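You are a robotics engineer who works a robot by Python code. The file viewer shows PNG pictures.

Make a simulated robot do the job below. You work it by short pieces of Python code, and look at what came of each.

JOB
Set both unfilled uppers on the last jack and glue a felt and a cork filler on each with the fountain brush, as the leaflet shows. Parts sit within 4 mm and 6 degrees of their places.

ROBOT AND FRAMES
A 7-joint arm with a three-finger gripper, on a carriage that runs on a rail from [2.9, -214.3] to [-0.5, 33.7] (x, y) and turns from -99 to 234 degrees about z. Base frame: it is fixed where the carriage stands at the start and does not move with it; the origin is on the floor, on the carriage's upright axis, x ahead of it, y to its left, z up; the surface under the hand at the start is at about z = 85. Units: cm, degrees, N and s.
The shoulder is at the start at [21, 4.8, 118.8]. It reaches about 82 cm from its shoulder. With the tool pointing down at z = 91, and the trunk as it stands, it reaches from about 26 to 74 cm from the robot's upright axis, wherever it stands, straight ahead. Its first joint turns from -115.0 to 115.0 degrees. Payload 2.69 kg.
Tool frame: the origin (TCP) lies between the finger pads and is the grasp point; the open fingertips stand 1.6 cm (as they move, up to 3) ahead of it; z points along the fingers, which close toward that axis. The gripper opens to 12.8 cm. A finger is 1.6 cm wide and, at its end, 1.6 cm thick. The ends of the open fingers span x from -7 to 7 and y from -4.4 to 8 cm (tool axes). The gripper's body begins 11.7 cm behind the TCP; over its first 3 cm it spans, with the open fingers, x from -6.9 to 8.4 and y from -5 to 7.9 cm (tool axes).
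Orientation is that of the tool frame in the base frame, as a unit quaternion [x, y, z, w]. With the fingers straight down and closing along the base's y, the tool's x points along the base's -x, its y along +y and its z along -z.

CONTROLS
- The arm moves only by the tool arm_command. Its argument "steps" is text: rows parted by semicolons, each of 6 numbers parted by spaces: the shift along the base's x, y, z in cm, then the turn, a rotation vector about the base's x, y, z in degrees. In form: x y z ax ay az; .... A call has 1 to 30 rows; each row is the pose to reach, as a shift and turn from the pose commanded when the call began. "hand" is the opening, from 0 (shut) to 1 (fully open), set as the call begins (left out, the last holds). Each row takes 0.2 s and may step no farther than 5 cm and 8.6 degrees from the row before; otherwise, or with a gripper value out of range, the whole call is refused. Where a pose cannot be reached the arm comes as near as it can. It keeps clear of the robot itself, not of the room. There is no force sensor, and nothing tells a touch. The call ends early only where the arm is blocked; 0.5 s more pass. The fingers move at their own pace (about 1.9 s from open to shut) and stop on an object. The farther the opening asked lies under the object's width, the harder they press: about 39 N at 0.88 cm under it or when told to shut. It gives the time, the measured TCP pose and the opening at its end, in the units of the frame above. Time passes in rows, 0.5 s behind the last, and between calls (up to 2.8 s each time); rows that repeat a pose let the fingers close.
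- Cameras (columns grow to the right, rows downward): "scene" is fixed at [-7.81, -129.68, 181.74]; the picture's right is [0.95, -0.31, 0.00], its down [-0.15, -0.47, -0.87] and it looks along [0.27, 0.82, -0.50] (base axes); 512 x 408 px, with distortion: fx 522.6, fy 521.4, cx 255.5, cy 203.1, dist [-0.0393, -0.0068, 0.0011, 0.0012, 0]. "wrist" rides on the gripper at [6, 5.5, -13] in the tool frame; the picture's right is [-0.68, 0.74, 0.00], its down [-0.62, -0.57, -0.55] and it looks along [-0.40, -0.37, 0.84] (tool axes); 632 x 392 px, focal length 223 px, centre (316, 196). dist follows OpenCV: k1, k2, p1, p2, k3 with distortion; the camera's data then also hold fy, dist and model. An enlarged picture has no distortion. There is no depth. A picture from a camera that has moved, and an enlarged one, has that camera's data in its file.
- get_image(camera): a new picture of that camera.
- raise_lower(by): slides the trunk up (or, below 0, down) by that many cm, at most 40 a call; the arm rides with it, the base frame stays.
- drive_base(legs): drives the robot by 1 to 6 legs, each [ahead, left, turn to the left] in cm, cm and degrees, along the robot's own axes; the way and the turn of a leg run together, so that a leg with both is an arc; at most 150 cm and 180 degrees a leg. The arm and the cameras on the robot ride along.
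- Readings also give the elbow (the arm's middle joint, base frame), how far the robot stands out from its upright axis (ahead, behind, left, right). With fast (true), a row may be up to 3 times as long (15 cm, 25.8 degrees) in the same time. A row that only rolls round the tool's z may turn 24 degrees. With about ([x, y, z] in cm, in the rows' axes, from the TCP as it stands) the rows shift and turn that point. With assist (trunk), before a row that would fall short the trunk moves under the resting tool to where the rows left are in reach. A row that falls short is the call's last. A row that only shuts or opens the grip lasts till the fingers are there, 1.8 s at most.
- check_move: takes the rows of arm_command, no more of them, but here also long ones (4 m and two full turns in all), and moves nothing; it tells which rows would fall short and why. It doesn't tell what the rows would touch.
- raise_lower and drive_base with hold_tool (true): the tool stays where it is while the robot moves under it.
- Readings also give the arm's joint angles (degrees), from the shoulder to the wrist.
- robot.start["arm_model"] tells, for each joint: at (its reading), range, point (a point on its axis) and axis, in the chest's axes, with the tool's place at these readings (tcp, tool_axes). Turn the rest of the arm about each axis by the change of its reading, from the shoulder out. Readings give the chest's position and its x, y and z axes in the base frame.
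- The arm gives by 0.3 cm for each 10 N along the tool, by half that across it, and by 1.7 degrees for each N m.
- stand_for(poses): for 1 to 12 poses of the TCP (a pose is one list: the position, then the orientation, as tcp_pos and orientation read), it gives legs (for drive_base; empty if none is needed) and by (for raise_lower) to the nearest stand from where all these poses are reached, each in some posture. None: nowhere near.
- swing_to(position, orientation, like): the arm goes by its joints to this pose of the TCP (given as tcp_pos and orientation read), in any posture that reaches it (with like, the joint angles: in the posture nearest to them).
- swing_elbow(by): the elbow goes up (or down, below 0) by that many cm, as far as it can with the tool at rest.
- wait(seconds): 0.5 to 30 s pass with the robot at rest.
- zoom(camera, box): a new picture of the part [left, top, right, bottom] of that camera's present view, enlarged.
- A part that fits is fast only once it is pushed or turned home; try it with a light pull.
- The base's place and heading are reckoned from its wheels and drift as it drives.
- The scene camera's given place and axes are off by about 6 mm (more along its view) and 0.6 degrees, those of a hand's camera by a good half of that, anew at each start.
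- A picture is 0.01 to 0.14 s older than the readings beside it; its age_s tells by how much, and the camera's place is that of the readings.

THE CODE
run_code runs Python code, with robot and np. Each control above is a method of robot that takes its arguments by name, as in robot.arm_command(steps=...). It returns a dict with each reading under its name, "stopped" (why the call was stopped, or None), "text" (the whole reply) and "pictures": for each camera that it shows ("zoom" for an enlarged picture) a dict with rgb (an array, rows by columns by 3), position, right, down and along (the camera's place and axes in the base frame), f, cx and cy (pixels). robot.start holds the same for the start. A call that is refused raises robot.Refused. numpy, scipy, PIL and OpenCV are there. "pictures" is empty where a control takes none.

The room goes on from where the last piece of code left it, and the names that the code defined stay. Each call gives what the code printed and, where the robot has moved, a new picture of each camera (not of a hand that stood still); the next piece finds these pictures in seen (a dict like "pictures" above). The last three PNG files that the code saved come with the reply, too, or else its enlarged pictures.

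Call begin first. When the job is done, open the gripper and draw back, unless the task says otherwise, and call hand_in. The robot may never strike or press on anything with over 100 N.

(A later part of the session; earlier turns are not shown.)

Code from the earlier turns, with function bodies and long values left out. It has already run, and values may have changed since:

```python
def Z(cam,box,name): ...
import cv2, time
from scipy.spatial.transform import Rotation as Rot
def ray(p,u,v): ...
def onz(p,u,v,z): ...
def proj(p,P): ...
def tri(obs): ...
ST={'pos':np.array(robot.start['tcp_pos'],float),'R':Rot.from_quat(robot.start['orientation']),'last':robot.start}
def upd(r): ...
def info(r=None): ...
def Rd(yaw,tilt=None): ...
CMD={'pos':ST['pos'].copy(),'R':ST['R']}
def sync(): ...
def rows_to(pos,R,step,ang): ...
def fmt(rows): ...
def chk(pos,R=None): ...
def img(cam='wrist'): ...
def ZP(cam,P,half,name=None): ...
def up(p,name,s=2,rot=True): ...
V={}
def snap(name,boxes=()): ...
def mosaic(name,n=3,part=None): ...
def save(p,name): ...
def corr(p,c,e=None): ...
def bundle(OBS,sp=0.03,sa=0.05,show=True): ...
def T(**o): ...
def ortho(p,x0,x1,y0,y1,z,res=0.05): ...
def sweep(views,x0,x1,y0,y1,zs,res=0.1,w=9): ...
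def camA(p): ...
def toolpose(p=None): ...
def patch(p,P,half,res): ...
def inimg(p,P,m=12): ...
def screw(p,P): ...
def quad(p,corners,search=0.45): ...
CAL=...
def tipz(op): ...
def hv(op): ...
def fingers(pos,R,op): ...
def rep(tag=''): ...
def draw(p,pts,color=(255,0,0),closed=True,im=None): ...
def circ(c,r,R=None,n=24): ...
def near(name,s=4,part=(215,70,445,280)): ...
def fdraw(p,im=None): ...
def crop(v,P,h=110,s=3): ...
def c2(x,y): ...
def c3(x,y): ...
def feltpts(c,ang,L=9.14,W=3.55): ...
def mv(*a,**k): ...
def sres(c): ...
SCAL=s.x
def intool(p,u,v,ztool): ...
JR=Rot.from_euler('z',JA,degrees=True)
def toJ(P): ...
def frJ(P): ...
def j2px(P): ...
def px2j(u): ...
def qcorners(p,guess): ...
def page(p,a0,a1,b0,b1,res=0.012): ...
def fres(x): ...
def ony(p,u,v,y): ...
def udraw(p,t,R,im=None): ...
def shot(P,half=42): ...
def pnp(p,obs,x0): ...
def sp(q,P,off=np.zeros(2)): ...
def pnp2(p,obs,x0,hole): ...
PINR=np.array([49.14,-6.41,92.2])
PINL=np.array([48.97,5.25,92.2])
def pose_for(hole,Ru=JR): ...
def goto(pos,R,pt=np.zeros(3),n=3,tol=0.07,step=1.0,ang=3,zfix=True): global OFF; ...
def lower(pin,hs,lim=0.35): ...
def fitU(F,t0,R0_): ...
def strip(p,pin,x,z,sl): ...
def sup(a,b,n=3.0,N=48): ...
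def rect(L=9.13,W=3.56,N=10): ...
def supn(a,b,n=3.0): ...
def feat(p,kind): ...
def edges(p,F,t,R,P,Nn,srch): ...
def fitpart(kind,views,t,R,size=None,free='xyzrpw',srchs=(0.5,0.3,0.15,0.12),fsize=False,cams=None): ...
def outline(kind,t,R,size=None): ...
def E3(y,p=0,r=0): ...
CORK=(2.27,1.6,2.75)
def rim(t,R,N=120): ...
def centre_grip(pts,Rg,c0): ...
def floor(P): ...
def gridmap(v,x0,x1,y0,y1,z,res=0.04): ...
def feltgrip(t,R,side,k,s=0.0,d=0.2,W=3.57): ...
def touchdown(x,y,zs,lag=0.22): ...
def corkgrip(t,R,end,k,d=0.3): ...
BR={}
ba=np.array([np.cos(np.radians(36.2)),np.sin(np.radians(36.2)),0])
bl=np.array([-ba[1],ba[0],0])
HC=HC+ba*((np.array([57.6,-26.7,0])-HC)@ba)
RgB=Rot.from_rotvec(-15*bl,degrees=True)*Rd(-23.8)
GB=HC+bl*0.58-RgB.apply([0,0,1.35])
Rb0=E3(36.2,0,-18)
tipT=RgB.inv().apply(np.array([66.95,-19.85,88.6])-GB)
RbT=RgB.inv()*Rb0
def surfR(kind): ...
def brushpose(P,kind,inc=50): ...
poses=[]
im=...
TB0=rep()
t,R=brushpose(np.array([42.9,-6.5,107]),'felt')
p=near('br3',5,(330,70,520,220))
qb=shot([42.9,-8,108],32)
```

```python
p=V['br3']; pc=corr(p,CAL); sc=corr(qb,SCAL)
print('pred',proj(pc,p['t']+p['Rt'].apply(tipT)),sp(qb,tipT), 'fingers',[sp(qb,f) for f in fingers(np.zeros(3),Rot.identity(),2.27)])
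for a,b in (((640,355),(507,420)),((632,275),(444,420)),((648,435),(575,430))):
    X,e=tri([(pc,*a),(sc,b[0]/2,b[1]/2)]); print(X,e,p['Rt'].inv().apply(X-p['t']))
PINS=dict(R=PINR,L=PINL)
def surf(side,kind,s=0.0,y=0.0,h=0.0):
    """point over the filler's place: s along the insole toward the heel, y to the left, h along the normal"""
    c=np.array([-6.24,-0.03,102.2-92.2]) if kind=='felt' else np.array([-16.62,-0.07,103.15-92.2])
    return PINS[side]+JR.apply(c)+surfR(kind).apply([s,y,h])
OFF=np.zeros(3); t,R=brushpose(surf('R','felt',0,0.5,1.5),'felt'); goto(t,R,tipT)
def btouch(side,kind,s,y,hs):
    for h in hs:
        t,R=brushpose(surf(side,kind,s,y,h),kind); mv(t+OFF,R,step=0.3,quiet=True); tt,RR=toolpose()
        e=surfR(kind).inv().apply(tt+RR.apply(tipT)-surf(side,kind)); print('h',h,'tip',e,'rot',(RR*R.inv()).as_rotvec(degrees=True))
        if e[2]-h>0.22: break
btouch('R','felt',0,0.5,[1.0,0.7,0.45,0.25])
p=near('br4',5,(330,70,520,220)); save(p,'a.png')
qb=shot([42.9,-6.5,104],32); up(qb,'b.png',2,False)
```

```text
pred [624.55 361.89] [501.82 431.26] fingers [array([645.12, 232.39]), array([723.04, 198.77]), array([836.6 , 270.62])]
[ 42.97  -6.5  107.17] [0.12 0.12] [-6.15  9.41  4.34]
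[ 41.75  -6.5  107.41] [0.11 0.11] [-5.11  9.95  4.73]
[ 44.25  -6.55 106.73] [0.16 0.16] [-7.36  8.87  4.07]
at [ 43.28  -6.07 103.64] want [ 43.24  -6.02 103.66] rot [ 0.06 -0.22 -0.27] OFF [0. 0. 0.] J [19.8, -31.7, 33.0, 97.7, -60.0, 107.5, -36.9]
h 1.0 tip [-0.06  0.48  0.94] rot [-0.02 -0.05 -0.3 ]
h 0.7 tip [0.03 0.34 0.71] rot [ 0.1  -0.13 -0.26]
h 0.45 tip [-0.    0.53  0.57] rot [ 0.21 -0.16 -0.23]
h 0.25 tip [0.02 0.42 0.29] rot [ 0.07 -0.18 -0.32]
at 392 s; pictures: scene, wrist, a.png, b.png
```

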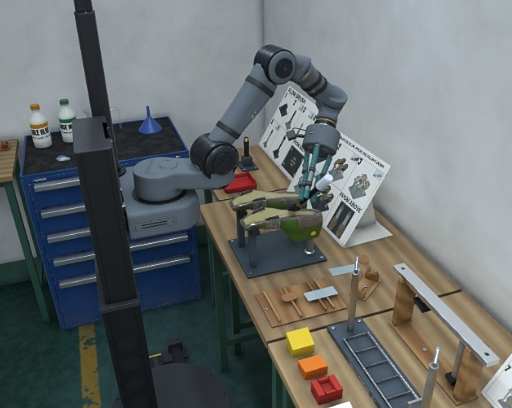

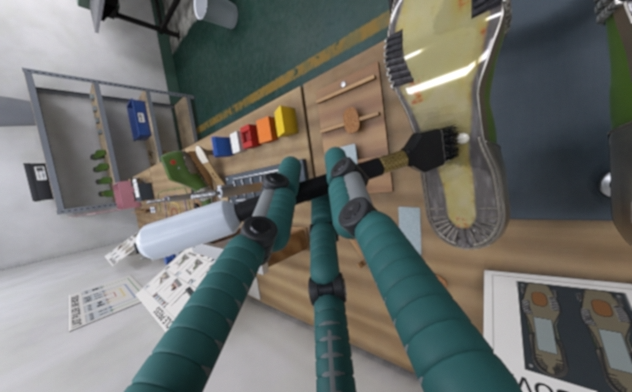

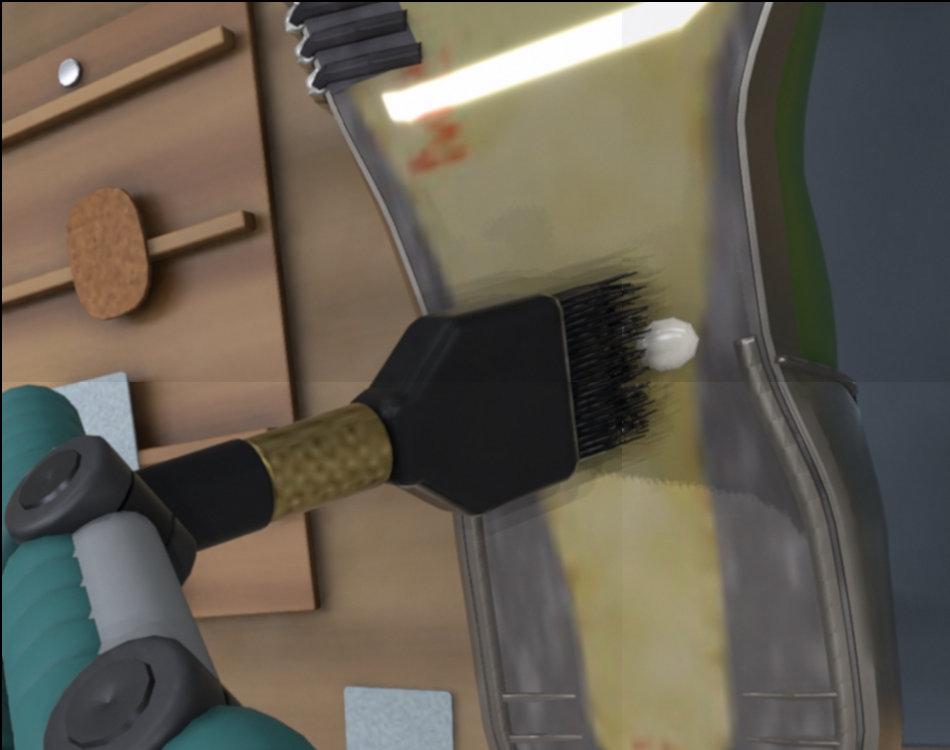

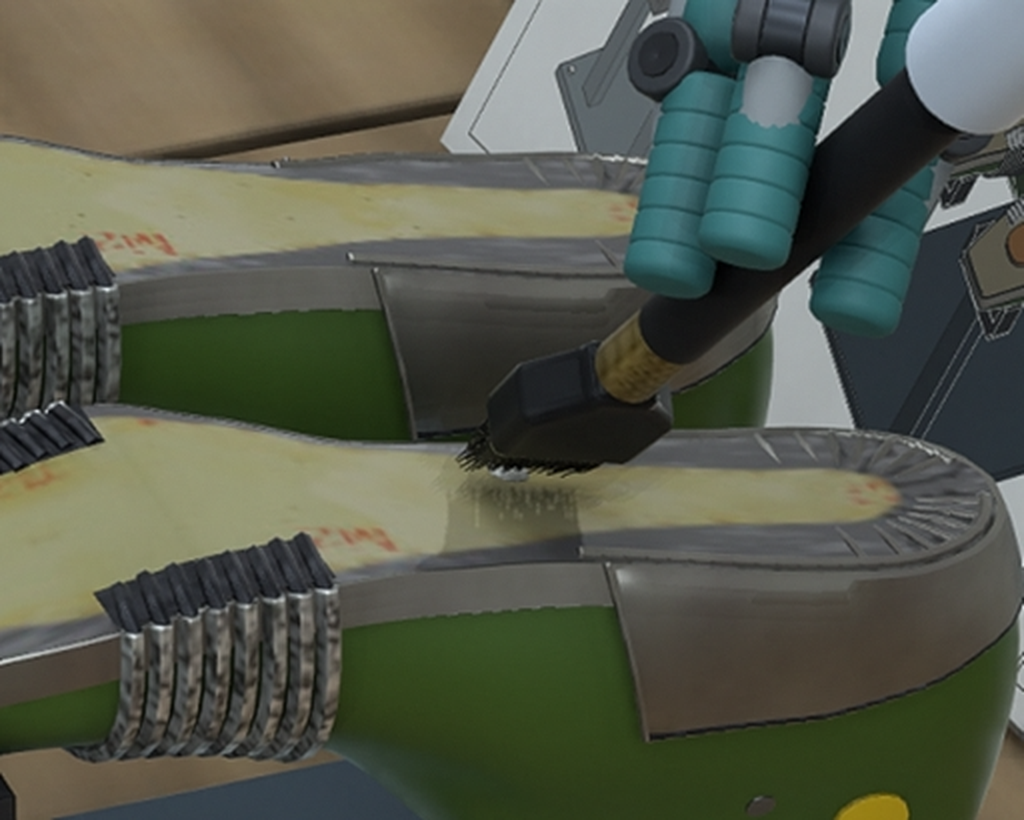

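```python
def onsurf(p,u,v,side,kind,h=0.0):
    o,d=ray(corr(p,CAL),u,v); R=surfR(kind).inv(); o=R.apply(o-surf(side,kind)); d=R.apply(d); return o+d*(h-o[2])/d[2]
print('blob',onsurf(V['br4'],668,344,'R','felt',0.1),onsurf(V['br4'],668,317,'R','felt',0.1))
btouch('R','felt',0,0.5,[0.1,0.0])
qb=shot([42.9,-6.5,103],24); up(qb,'b.png',2,False)
def bpath(side,kind,pts,step=0.35,inc=50):
    rows=[];cur=CMD['pos'].copy();base=CMD['pos'].copy();baseR=CMD['R']
    for s,y,h in pts:
        t,R=brushpose(surf(side,kind,s,y,h),kind,inc); t=t+OFF; n=int(max(1,np.ceil(np.linalg.norm(t-cur)/step)))
        rows+=[cur+(t-cur)*(i+1)/n for i in range(n)]; cur=t
    assert (R*baseR.inv()).magnitude()<1e-3
    for i in range(0,len(rows),30):
        ch=rows[i:i+30]; r=upd(robot.arm_command(steps=fmt([np.r_[x-CMD['pos'],0,0,0] for x in ch]))); CMD['pos']=ch[-1].copy()
        if r['stopped'] or 'out of reach' in r['text']: print(r['text']); sync(); raise RuntimeError
    print('t',r['time_s'],'err',ST['pos']-CMD['pos'])
bpath('R','felt',[(0,-0.9,0.05),(0,-1.2,0.8),(0,-3.0,3.0)])
p=near('br5',5,(380,70,570,220)); save(p,'a.png')
```

```text
blob [-0.1   0.99  0.1 ] [-0.51  1.04  0.1 ]
h 0.1 tip [0.25 0.4  0.22] rot [ 0.13 -0.41 -0.28]
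h 0.0 tip [0.25 0.42 0.21] rot [ 0.22 -0.38 -0.26]
t 396.3 err [ 0.07 -0.25 -0.2 ]
at 396 s; pictures: scene, wrist, b.png, a.png
```

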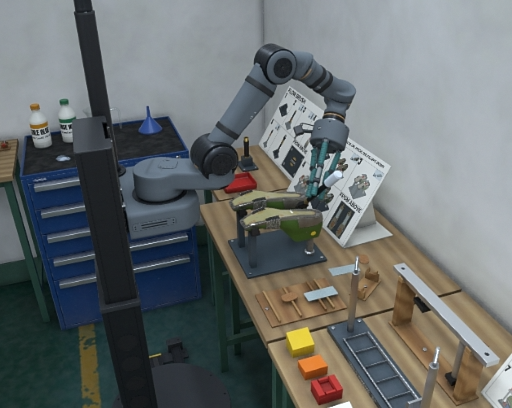

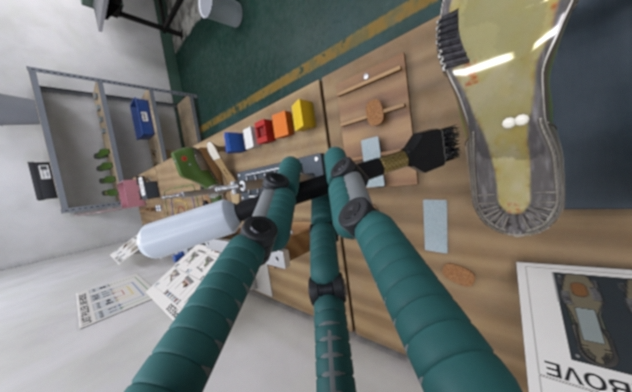

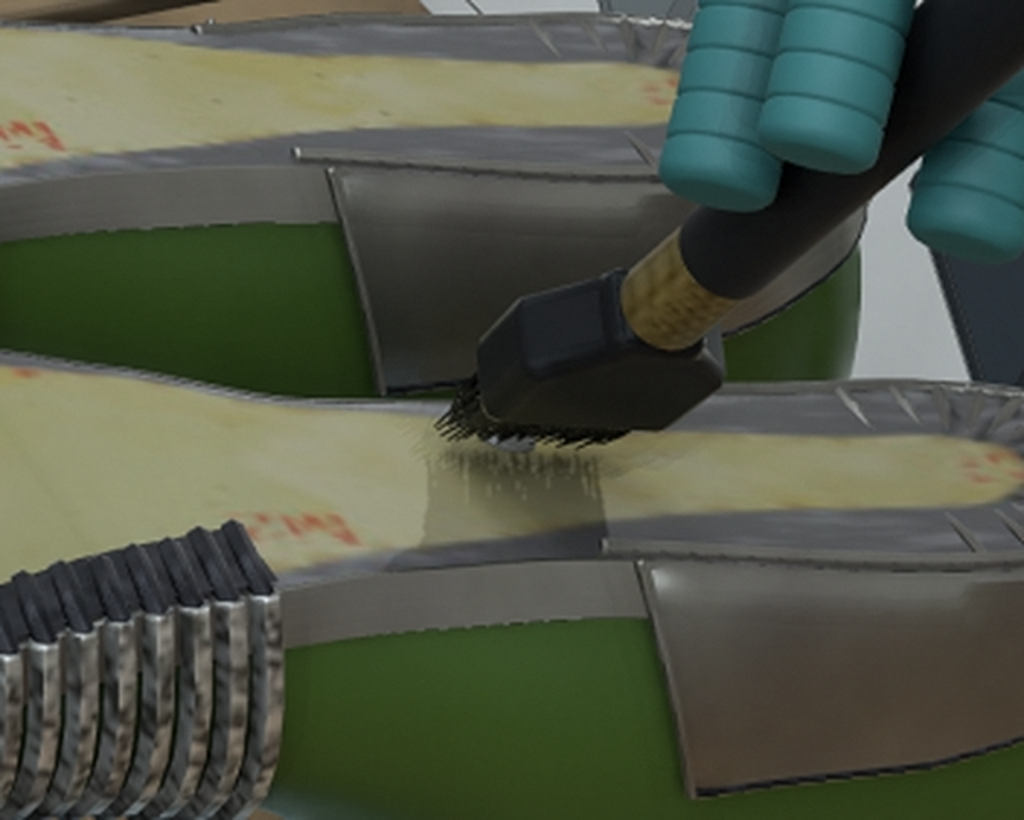

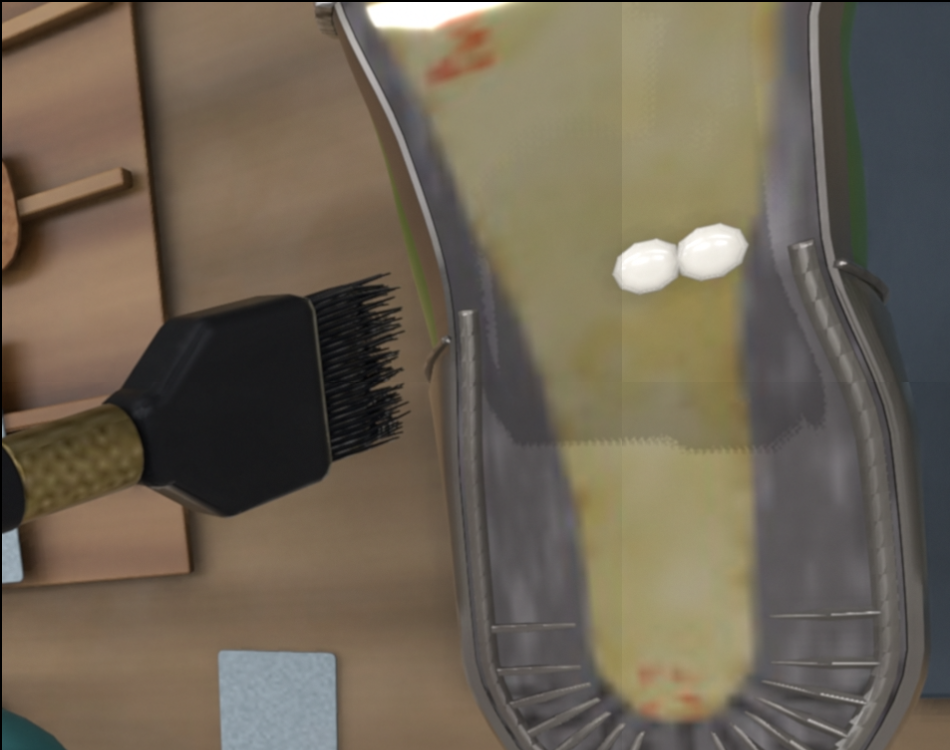

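```python
for uv in ((713,251),(647,266)): print(onsurf(V['br5'],*uv,'R','felt',0.05))
YO=-0.4
bpath('R','felt',[(-3.7,YO,2.0)],step=1.0)
bpath('R','felt',[(-3.7,YO,0.22),(-3.7,YO,0.22),(3.8,YO,0.22),(3.8,YO,1.5)],step=0.3)
bpath('R','felt',[(0,-3.5,3.0)],step=1.0)
p=near('br5',5,(380,40,590,220)); save(draw(p,surf('R','felt')+surfR('felt').apply(feltpts([0,0,0],0))),'a.png')
```

```text
[0.01 0.95 0.05]
[0.03 0.19 0.05]
t 397.8 err [-0.04 -0.08 -0.16]
t 406.0 err [ 0.06 -0.07 -0.1 ]
t 407.5 err [-0.19 -0.06 -0.08]
at 408 s; pictures: scene, wrist, a.png
```

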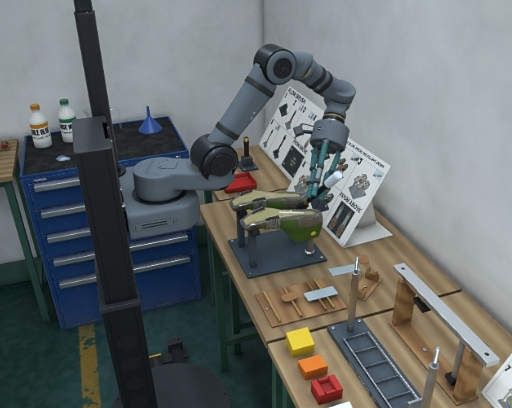

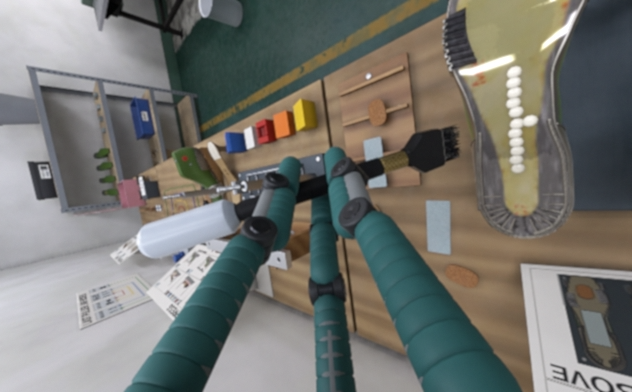

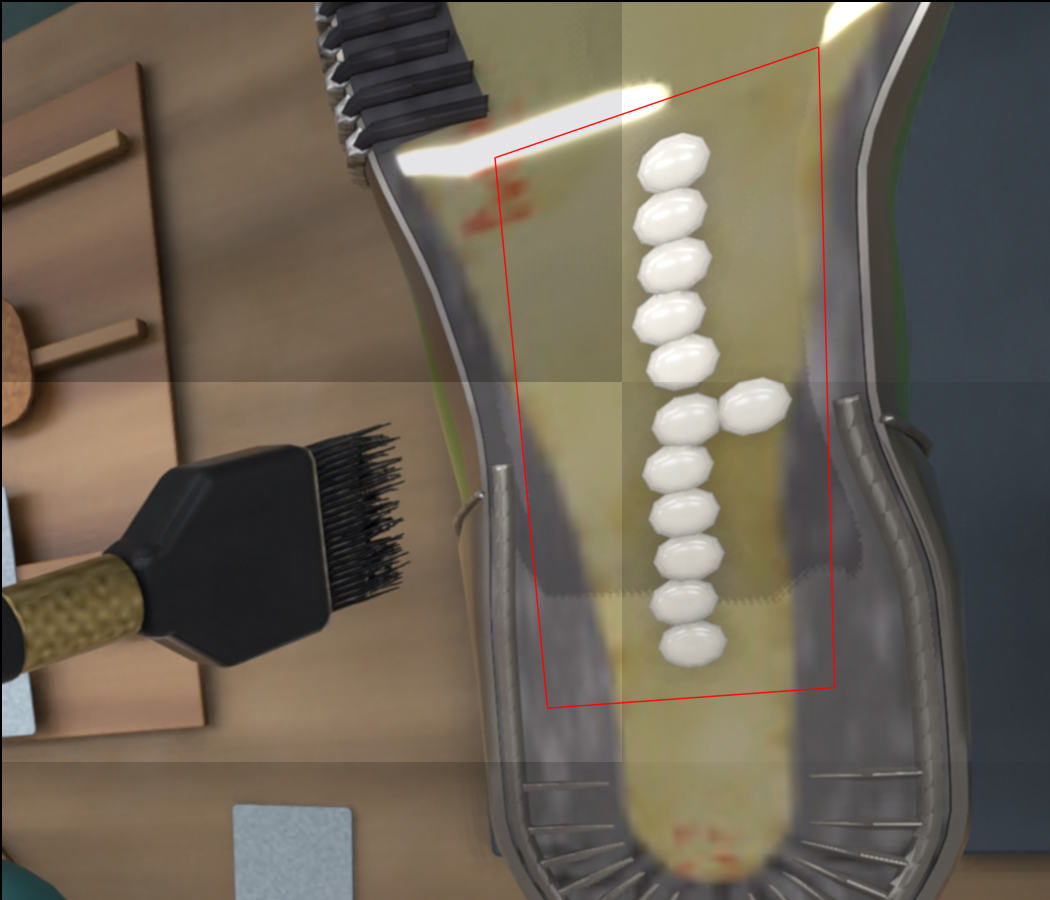

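```python
YO=-0.5
def line(side,kind,y,s0,s1,h=0.22,step=0.4):
    bpath(side,kind,[(s0,y+YO,1.4)],step=1.5)
    bpath(side,kind,[(s0,y+YO,h),(s0,y+YO,h),(s1,y+YO,h),(s1,y+YO,h),(s1,y+YO,1.4)],step=step)
bpath('L','felt',[(3.7,YO,3.0)],step=1.5)
line('L','felt',0,3.7,-3.8)
bpath('L','felt',[(-1,-3.5,3.0)],step=1.2)
p=near('br5',4,(380,40,590,230)); save(draw(p,surf('L','felt')+surfR('felt').apply(feltpts([0,0,0],0))),'a.png')
t,R=brushpose(surf('L','cork',0,YO,3.5),'cork'); chk(t,R); r=mv(t,R,step=1.5,ang=4)
t,R=brushpose(surf('L','cork',0,YO,1.3),'cork'); goto(t,R,tipT,n=1)
btouch('L','cork',0,YO,[0.8,0.5,0.3,0.1,-0.1,-0.3])
qb=shot(surf('L','cork'),30); up(qb,'b.png',2,False)
```

```text
t 410.2 err [ 0.04 -0.1   0.03]
t 411.0 err [ 0.03 -0.15 -0.01]
t 416.8 err [-0.08 -0.08 -0.1 ]
t 418.0 err [ 0.   -0.12 -0.03]
every row is in reach
pos [ 29.69  -2.19 116.43] err [ 0.02 -0.19 -0.13] ang 0.34 open 2.27 J [14.3, -67.8, -4.9, 136.5, -41.3, 96.2, 12.4] t 420.7
at [ 32.34   4.37 104.45] want [ 32.11   4.46 104.43] rot [ 0.1  -0.19  0.02] OFF [0.05 0.08 0.02] J [14.3, -67.3, -1.7, 138.9, -39.2, 88.9, 16.7]
h 0.8 tip [ 0.15 -0.5   0.66] rot [ 0.17 -0.23  0.03]
h 0.5 tip [ 0.05 -0.48  0.5 ] rot [ 0.14 -0.21 -0.01]
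h 0.3 tip [ 0.03 -0.51  0.26] rot [ 0.23 -0.17 -0.02]
h 0.1 tip [ 0.01 -0.42  0.14] rot [ 0.2  -0.25 -0.06]
h -0.1 tip [ 0.03 -0.42  0.14] rot [ 0.57 -0.28 -0.13]
at 425 s; pictures: scene, wrist, a.png, b.png
```

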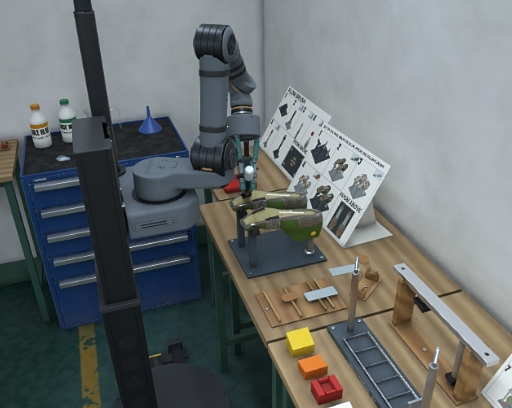

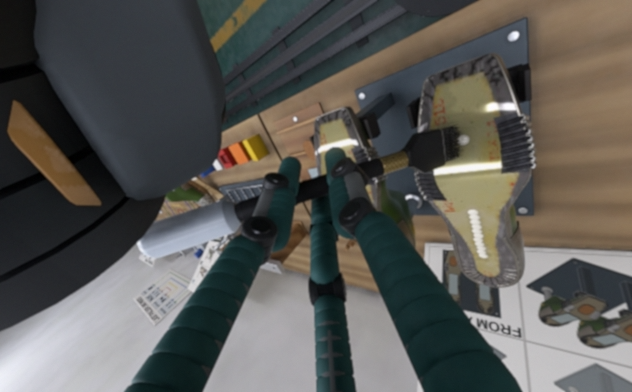

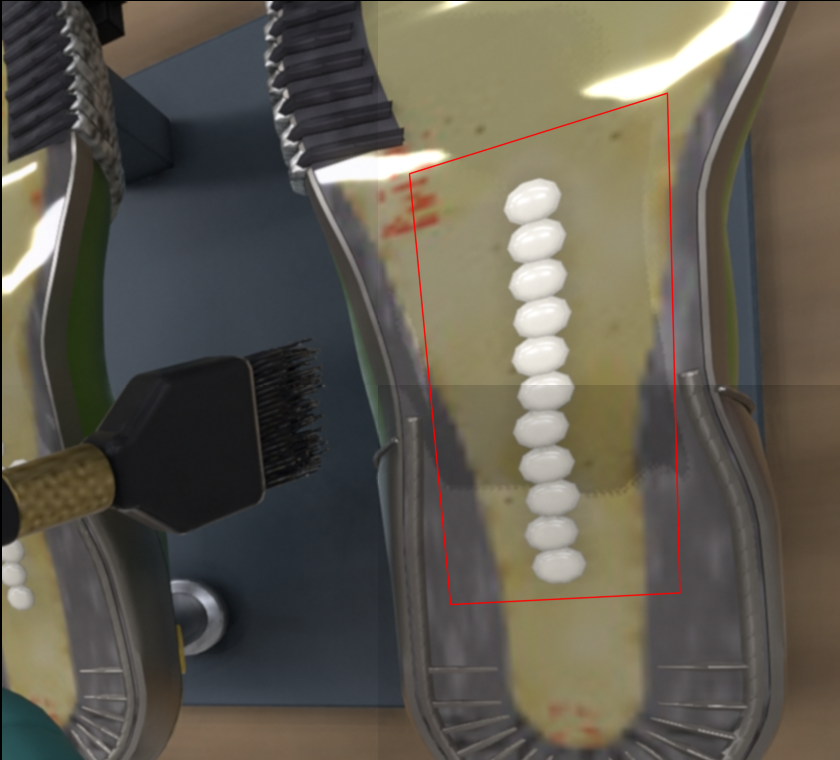

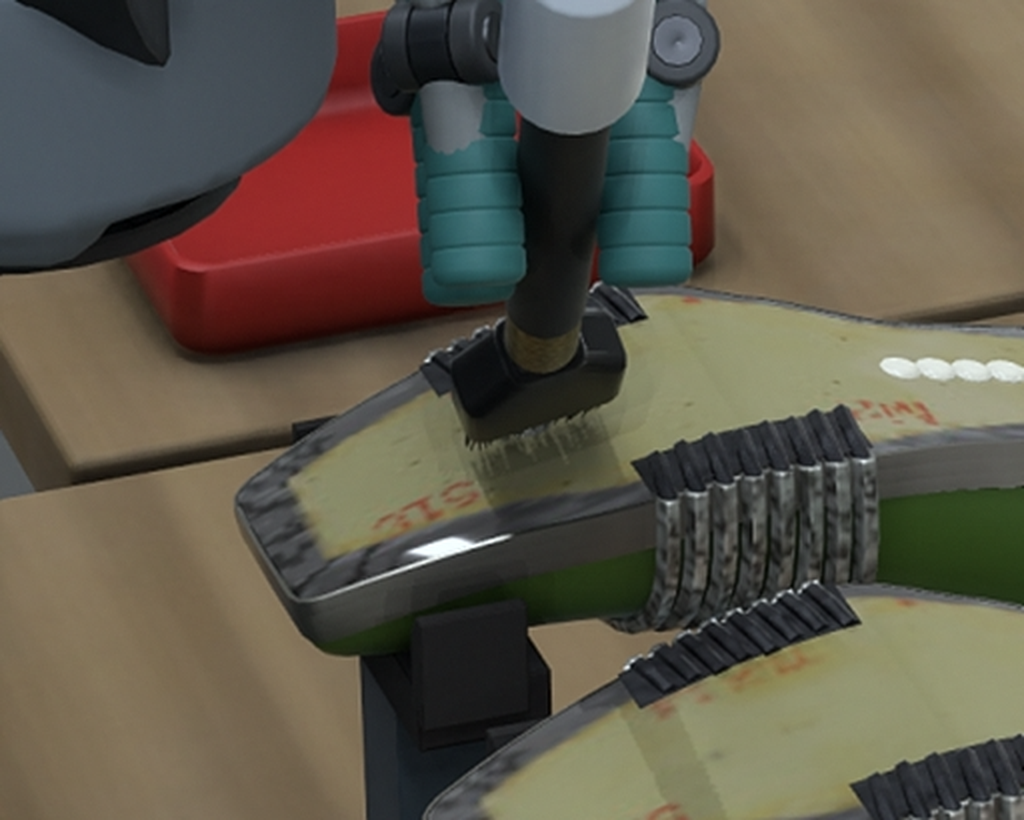

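```python
bpath('L','cork',[(0,YO,1.2),(3,YO,3.0)],step=0.7)
t,R=brushpose(surf('L','felt',-1,YO,5.0),'felt'); r=mv(t,R,step=1.5,ang=4)
r=upd(robot.raise_lower(by=13,hold_tool=True)); print(r['text']); t_,R_=rep(); CMD['pos']=t_.copy()
t,R=brushpose(surf('L','cork',0,YO,3.0),'cork'); chk(t,R); r=mv(t,R,step=1.5,ang=4); print(r['text'])
print('bottle end',t+R.apply(tipT+RbT.apply([-23.8,0,0])))
p=near('br5',4,(380,40,590,230)); save(draw(p,surf('L','cork')+surfR('cork').apply(sup(*CORK))),'a.png')
```

```text
t 427.2 err [-0.09 -0.13  0.16]
pos [ 45.15  -1.93 117.14] err [-0.09 -0.18 -0.11] ang 0.19 open 2.27 J [10.8, -34.8, 32.9, 88.5, -62.6, 126.1, -41.8] t 429.4
time_s: 431.9
tcp_pos: [45.15, -1.95, 117.1]
orientation: [-0.198, 0.9, -0.234, -0.311]
opening: 2.27
joint angles: [18.2, -44.3, 49.3, 91.5, -47.1, 99.7, -20.6]
elbow: [42.55, 5.95, 152.71]
trunk travel left (down, up): [-98.2, 0.7]
robot x, y, heading: [0.02, -0.18, 0.0]
stands out: [63.9, 21.9, 54.9, 235.4]
chest position: [0.0, 0.01, 136.55]
chest axes: [[1.0, 0.0, 0.0], [0.0, 1.0, 0.0], [0.0, 0.0, 1.0]]
 cmd [ 45.24  -1.75 117.25] is [ 45.04  -1.85 117.12] err [-0.19 -0.1  -0.13] rot [ 0.07 -0.06 -0.17] open 2.27
every row is in reach
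pos [ 29.92  -1.94 116.12] err [0.16 0.05 0.05] ang 0.28 open 2.27 J [34.1, -90.3, 26.3, 135.8, -29.8, 59.5, 34.7] t 435.1
time_s: 435.1
tcp_pos: [29.92, -1.94, 116.12]
orientation: [-0.146, 0.946, -0.267, -0.113]
opening: 2.27
joint angles: [34.1, -90.3, 26.3, 135.8, -29.8, 59.5, 34.7]
elbow: [28.17, 4.36, 160.53]
joints allow a turn about the tool's z of: [150.0, -210.0]
trunk travel left (down, up): [-98.2, 0.7]
robot x, y, heading: [0.02, -0.18, 0.0]
stands out: [39.3, 21.9, 54.9, 235.4]
chest position: [0.03, -0.0, 136.54]
chest axes: [[1.0, 0.0, -0.0002], [0.0, 1.0, 0.0001], [0.0002, -0.0001, 1.0]]
bottle end [ 28.51 -10.89 123.99]
at 435 s; pictures: scene, wrist, a.png
```

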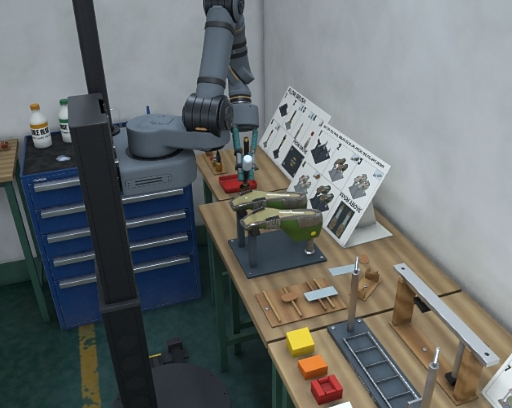

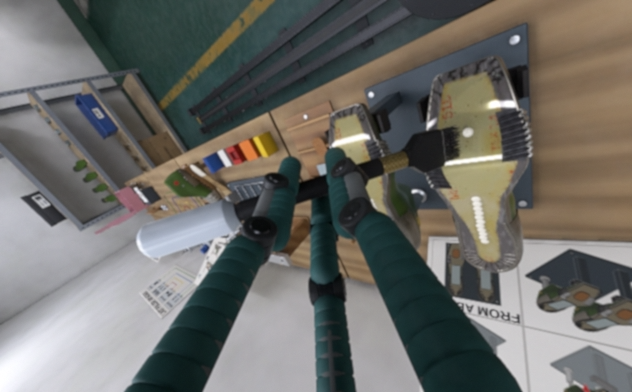

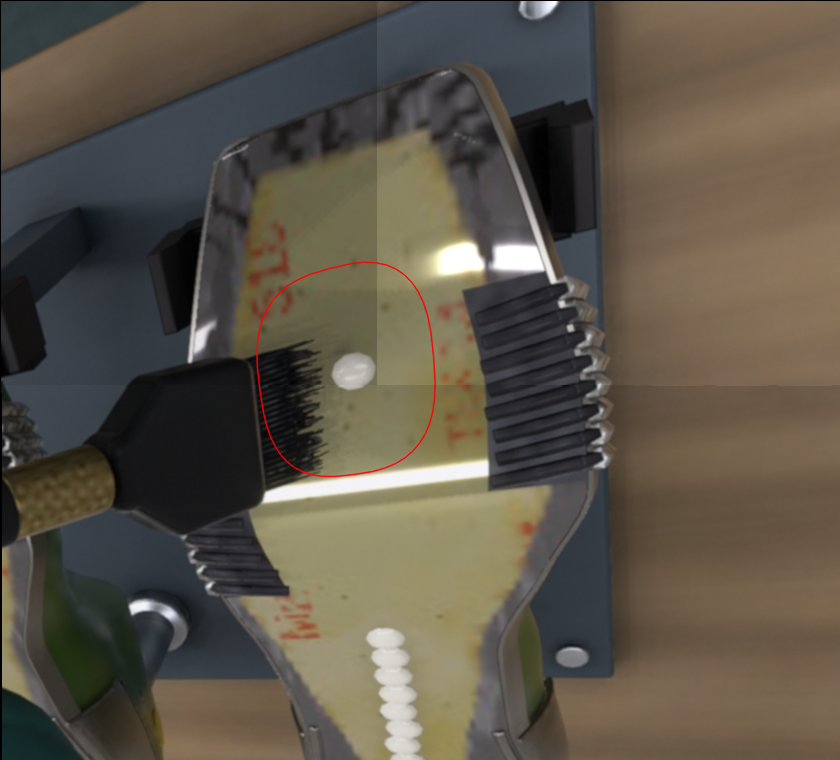

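```python
t,R=brushpose(surf('L','cork',0,YO,1.6),'cork'); OFF=np.zeros(3); goto(t,R,tipT,n=1)
YO=-0.55
line('L','cork',0,-1.5,1.6,h=0.15,step=0.35)
bpath('L','cork',[(1,-2.5,2.0)],step=1.0)
p=near('br5',4,(380,40,590,230)); im1=draw(p,surf('L','cork')+surfR('cork').apply(sup(*CORK)))
t,R=brushpose(surf('R','cork',1.5,YO,2.0),'cork'); chk(t,R); goto(t,R,tipT,n=1,step=1.2); print(ST['last']['chest position'])
line('R','cork',0,1.5,-1.6,h=0.15,step=0.35)
bpath('R','cork',[(1,-2.5,2.0)],step=1.0)
p=near('br5',4,(380,40,590,230)); im2=draw(p,surf('R','cork')+surfR('cork').apply(sup(*CORK))); save(np.hstack([im1,im2]),'a.png'); info()
```

```text
at [ 32.08   4.55 104.84] want [ 32.05   4.46 104.72] rot [0.13 0.2  0.16] OFF [-0.02 -0.06 -0.1 ] J [34.6, -90.4, 29.6, 135.3, -29.7, 56.2, 36.4]
t 437.2 err [0.26 0.05 0.08]
t 442.1 err [ 0.2  -0.04  0.13]
t 443.0 err [ 0.02 -0.04  0.07]
every row is in reach
at [ 33.6   -7.14 105.39] want [ 33.62  -7.23 105.4 ] rot [ 0.02 -0.16  0.05] OFF [-0.01 -0.08 -0.18] J [52.6, -87.8, 23.6, 141.5, -44.7, 53.6, 31.1]
[0.01, 0.03, 135.35]
t 446.4 err [0.04 0.04 0.22]
t 450.6 err [0.05 0.14 0.16]
t 451.8 err [0.03 0.   0.17]
t 451.8 pos [31.15, -15.72, 115.27] q [-0.144, 0.946, -0.268, -0.111] open 2.27 J [65.8, -97.2, 24.0, 135.7, -46.3, 58.4, 24.6] elb [25.2, -6.8, 159.33] stopped None
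at 452 s; pictures: scene, wrist, a.png
```

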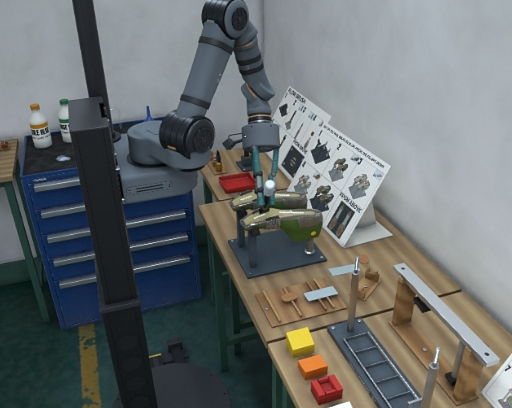

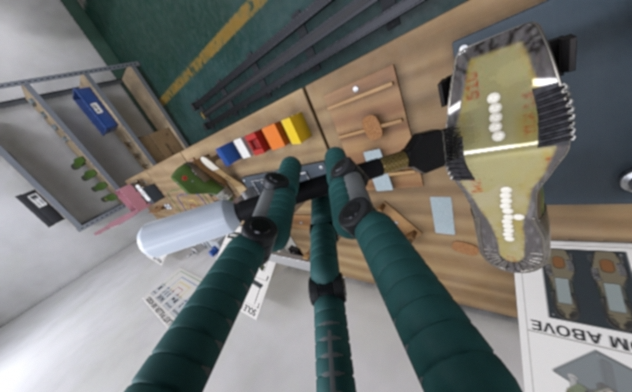

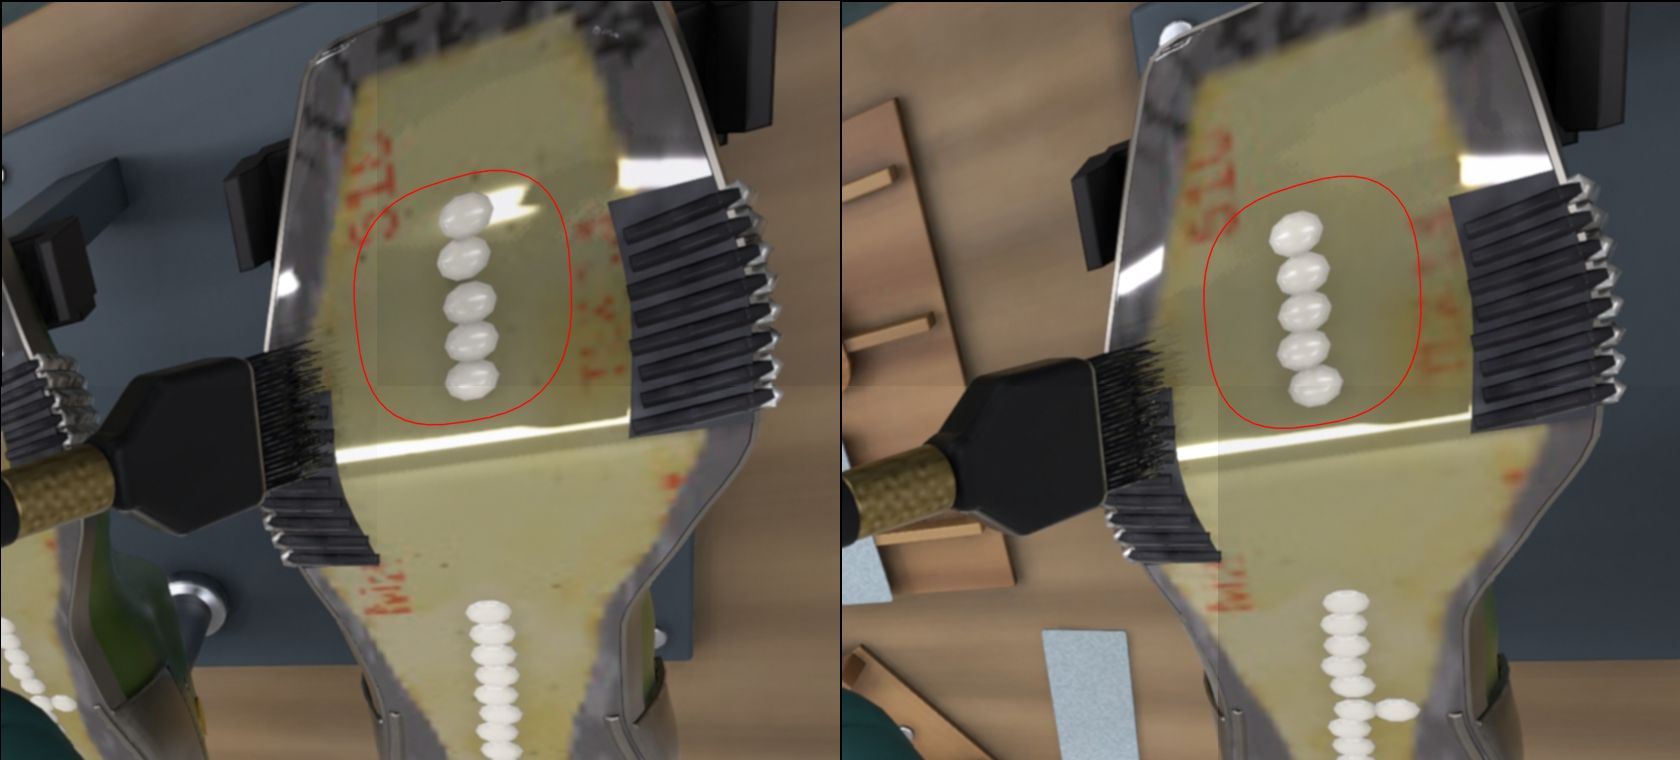

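```python
line('R','cork',-0.88,1.2,-1.3,h=0.15,step=0.35); line('R','cork',0.88,-1.15,1.3,h=0.15,step=0.35)
bpath('R','cork',[(1,-2.5,2.0)],step=1.0); print(ST['last']['chest position'],ST['last']['joint angles'])
p=near('br5',4,(380,40,590,230)); im2=draw(p,surf('R','cork')+surfR('cork').apply(sup(*CORK)))
t,R=brushpose(surf('L','cork',1.2,YO-0.85,2.0),'cork'); chk(t,R); goto(t,R,tipT,n=1,step=1.2); print(ST['last']['chest position'])
assert ST['last']['chest position'][2]>133.5
line('L','cork',-0.85,1.2,-1.3,h=0.15,step=0.35); line('L','cork',0.92,-1.15,1.3,h=0.15,step=0.35)
bpath('L','cork',[(1,-2.5,2.0)],step=1.0)
p=near('br5',4,(380,40,590,230)); im1=draw(p,surf('L','cork')+surfR('cork').apply(sup(*CORK))); save(np.hstack([im1,im2]),'a.png'); info()
```

```text
t 452.5 err [-0.01 -0.01  0.11]
t 456.4 err [0.11 0.07 0.25]
t 457.3 err [-0.06 -0.05  0.25]
t 461.2 err [0.09 0.02 0.24]
t 462.4 err [ 0.09 -0.03  0.2 ]
[-0.06, 0.04, 134.49] [66.4, -97.9, 24.5, 135.2, -46.3, 58.4, 24.7]
every row is in reach
at [ 33.21   3.61 105.31] want [ 33.17   3.57 105.34] rot [ 0.06 -0.14  0.04] OFF [-0.07 -0.18 -0.21] J [49.0, -101.3, 28.4, 124.8, -34.4, 69.4, 27.5]
[0.14, 0.0, 134.16]
t 466.0 err [0.2  0.04 0.11]
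t 469.9 err [0.01 0.05 0.19]
t 470.8 err [ 0.22 -0.03  0.13]
t 474.5 err [ 0.04 -0.11  0.04]
t 475.6 err [0.08 0.2  0.09]
t 475.6 pos [30.97, -3.96, 115.16] q [-0.145, 0.946, -0.267, -0.111] open 2.27 J [49.1, -100.5, 27.2, 127.5, -34.6, 67.5, 28.1] elb [26.27, 0.53, 158.18] stopped None
at 476 s; pictures: scene, wrist, a.png
```

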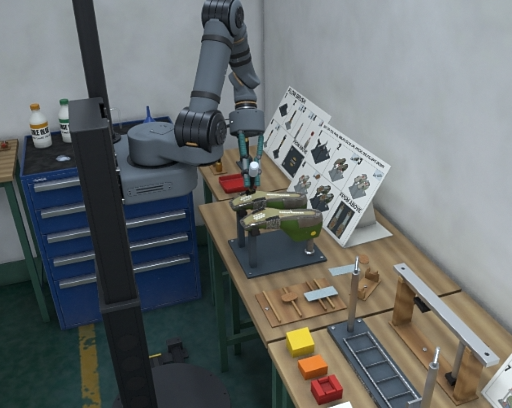

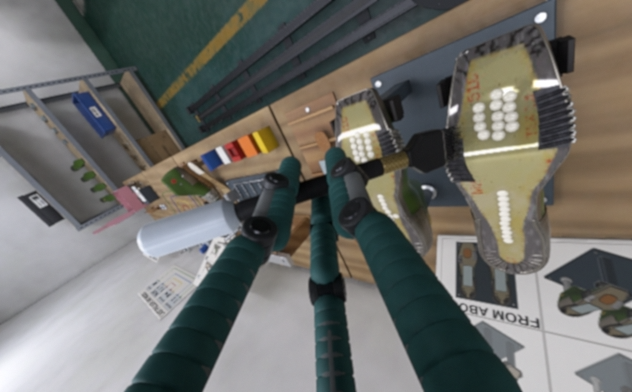

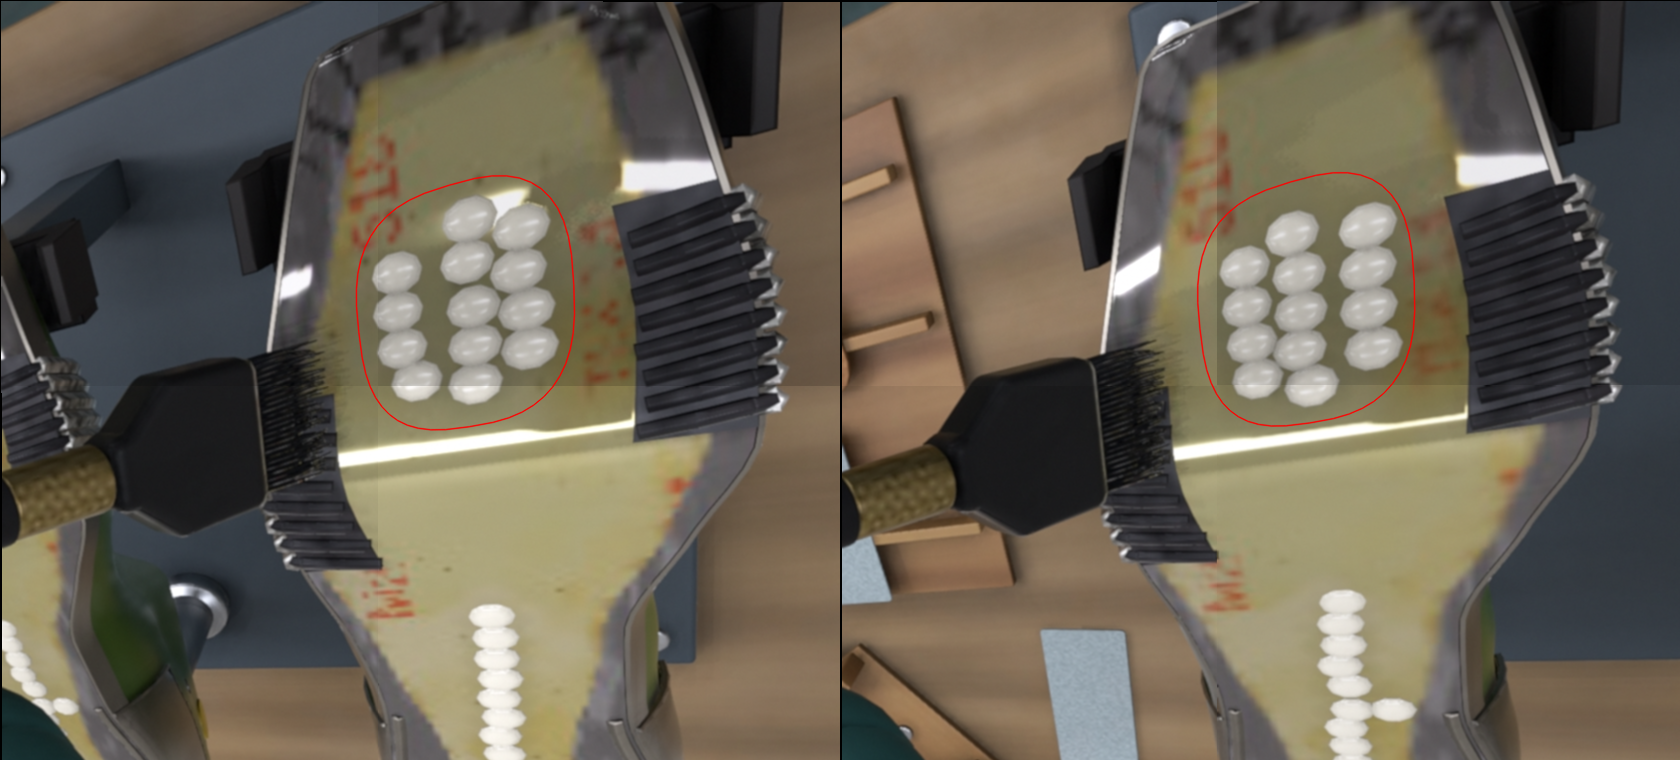

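```python
bpath('L','cork',[(4,-1.5,3.0)],step=1.2)
YO=-0.5
t,R=brushpose(surf('L','felt',-3.7,YO+1.0,2.5),'felt'); r=mv(t+OFF,R,step=1.5,ang=4); goto(t,R,tipT,n=1)
line('L','felt',1.0,-3.7,3.8,h=0.25,step=0.45)
bpath('R','felt',[(3.7,YO-0.9,2.5)],step=1.5)
line('R','felt',-0.92,3.7,-3.8,h=0.25,step=0.45)
bpath('R','felt',[(-1,-3.5,4.0)],step=1.2)
p=near('br5',4,(380,0,632,250)); save(draw(p,surf('R','felt')+surfR('felt').apply(feltpts([0,0,0],0))),'a.png')
qb=shot([40,-1,102],48); up(qb,'b.png',2,False)
```

```text
t 476.6 err [0.2  0.16 0.21]
pos [ 42.05  -0.86 115.47] err [0.1  0.11 0.23] ang 0.31 open 2.27 J [25.9, -57.1, 47.8, 93.3, -44.1, 100.6, -17.9] t 478.5
at [ 39.84   5.56 105.53] want [ 39.71   5.6  105.49] rot [-0.23  0.03  0.15] OFF [-0.12 -0.11 -0.14] J [25.8, -57.2, 47.8, 93.3, -44.1, 100.5, -17.7]
t 480.2 err [ 0.18 -0.06  0.14]
t 485.7 err [0.05 0.23 0.21]
t 488.1 err [-0.    0.11  0.05]
t 488.7 err [-0.03  0.01  0.03]
t 493.9 err [0.08 0.12 0.12]
t 495.1 err [0.14 0.09 0.24]
at 495 s; pictures: scene, wrist, a.png, b.png
```

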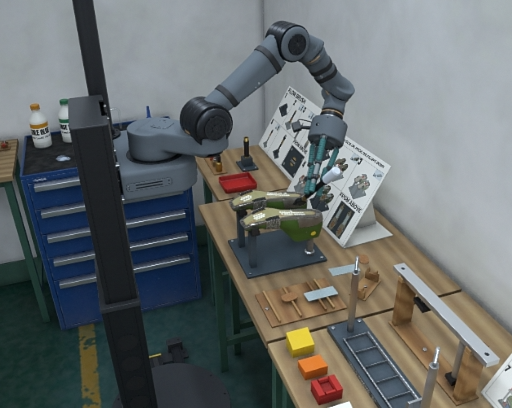

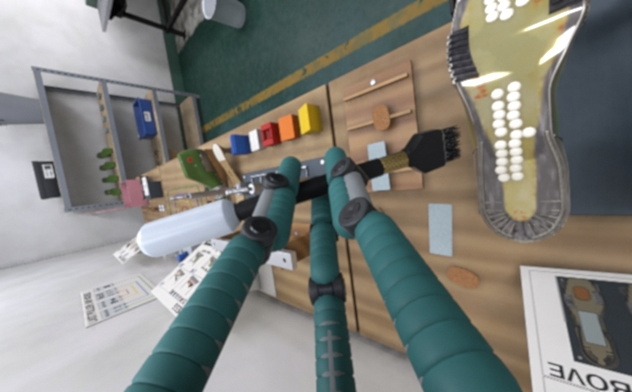

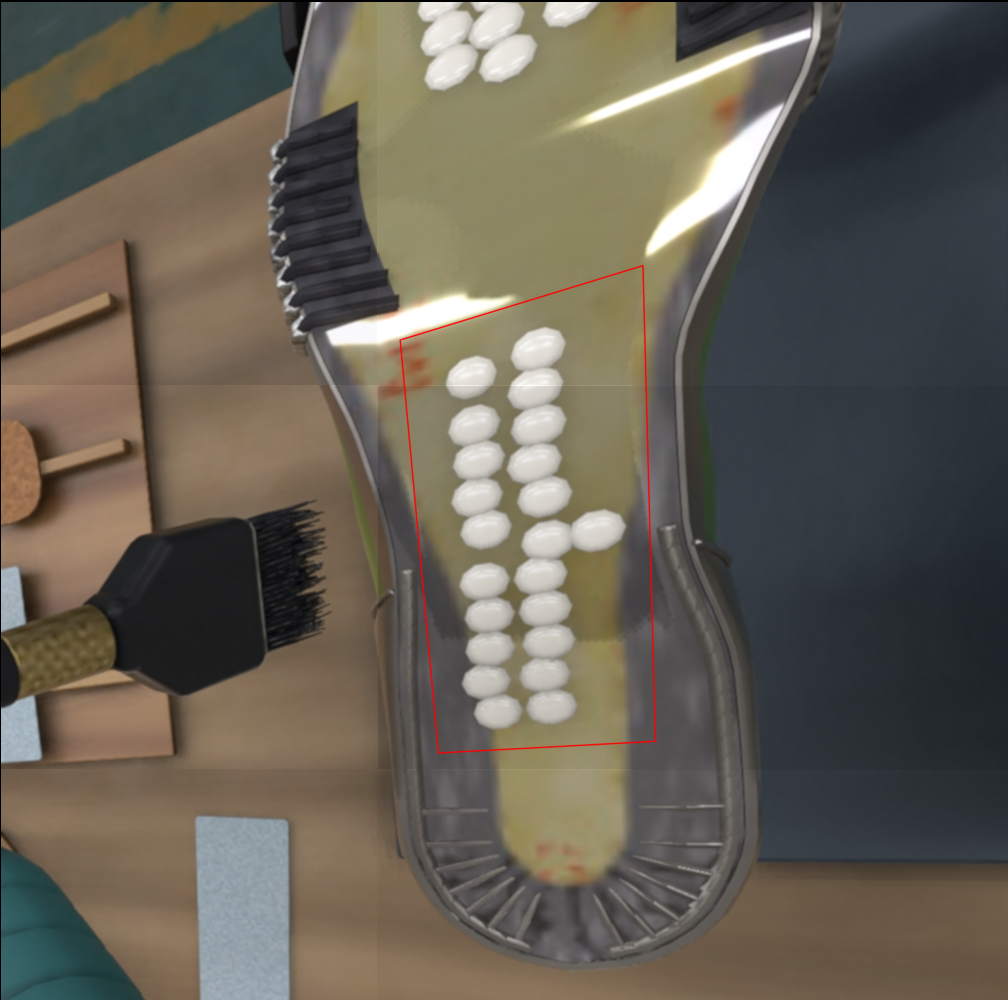

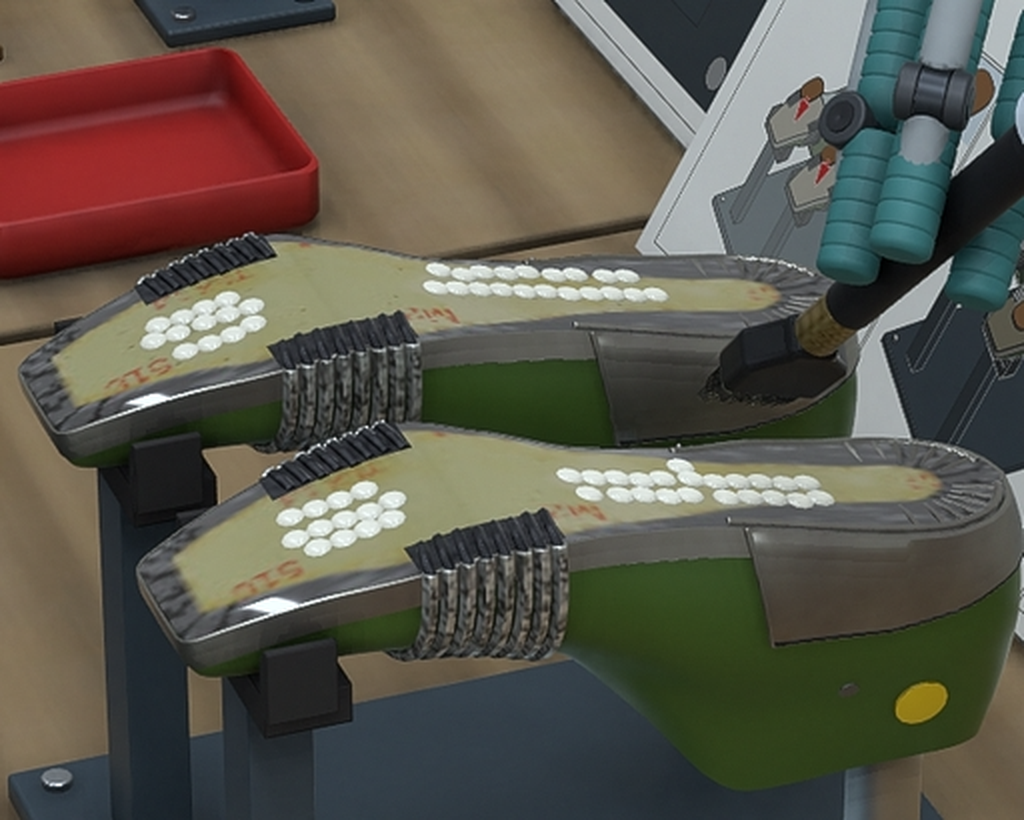

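```python
line('R','felt',0.98,-3.7,3.8,h=0.25,step=0.45)
bpath('L','felt',[(3.7,YO-1.0,2.5)],step=1.5)
line('L','felt',-1.0,3.7,-3.8,h=0.25,step=0.45)
bpath('L','felt',[(-1,-1.5,6.0)],step=1.5)
qb=shot([40,-1,102],48); up(qb,'b.png',2,False)
p=near('br6',4,(150,60,520,260)); print('brush moved in grip (px):',cv2.phaseCorrelate(np.float32(cv2.cvtColor(V['br2']['rgb'],cv2.COLOR_RGB2GRAY)[350:460,920:1050]),np.float32(cv2.cvtColor(p['rgb'],cv2.COLOR_RGB2GRAY)[350:460,920:1050])))
r=mv([50,-14,119],step=3); r=mv([55,-22,114],RgB,step=2,ang=6); r=mv(GB+[0,0,12],step=2)
chk(GB); OFF=np.zeros(3); goto(TB0[0]+[0,0,2.5],RgB,step=1.5,n=2)
p=near('br7',4,(150,60,520,260)); save(p,'a.png')
```

```text
t 496.4 err [0.15 0.05 0.28]
t 501.6 err [0.07 0.06 0.23]
t 503.5 err [ 0.18 -0.06  0.02]
t 504.1 err [0.02 0.09 0.12]
t 509.5 err [0.25 0.06 0.11]
t 510.8 err [-0.02  0.09  0.05]
brush moved in grip (px): ((0.8072989212963364, 0.5809896642425514), 0.2754549840644554)
pos [ 50.04 -14.19 119.07] err [ 0.04 -0.19  0.07] ang 0.11 open 2.27 J [28.8, -40.1, 49.9, 80.6, -60.5, 107.5, -37.7] t 512.9
pos [ 54.96 -22.16 114.15] err [-0.04 -0.16  0.15] ang 0.12 open 2.27 J [73.0, -56.5, 40.0, 94.7, 8.5, 43.9, -19.1] t 516.6
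pos [ 56.83 -26.44 102.23] err [-0.09 -0.07  0.13] ang 0.26 open 2.27 J [72.3, -50.8, 61.0, 83.5, 17.4, 34.9, -28.8] t 518.4
every row is in reach
at [ 57.02 -26.53  92.65] want [ 56.93 -26.4   92.55] rot [ 0.21 -0.02 -0.04] OFF [-0.02 -0.19 -0.15] J [72.4, -50.7, 77.4, 72.7, 24.1, 29.2, -33.2]
at 521 s; pictures: scene, wrist, b.png, a.png
```

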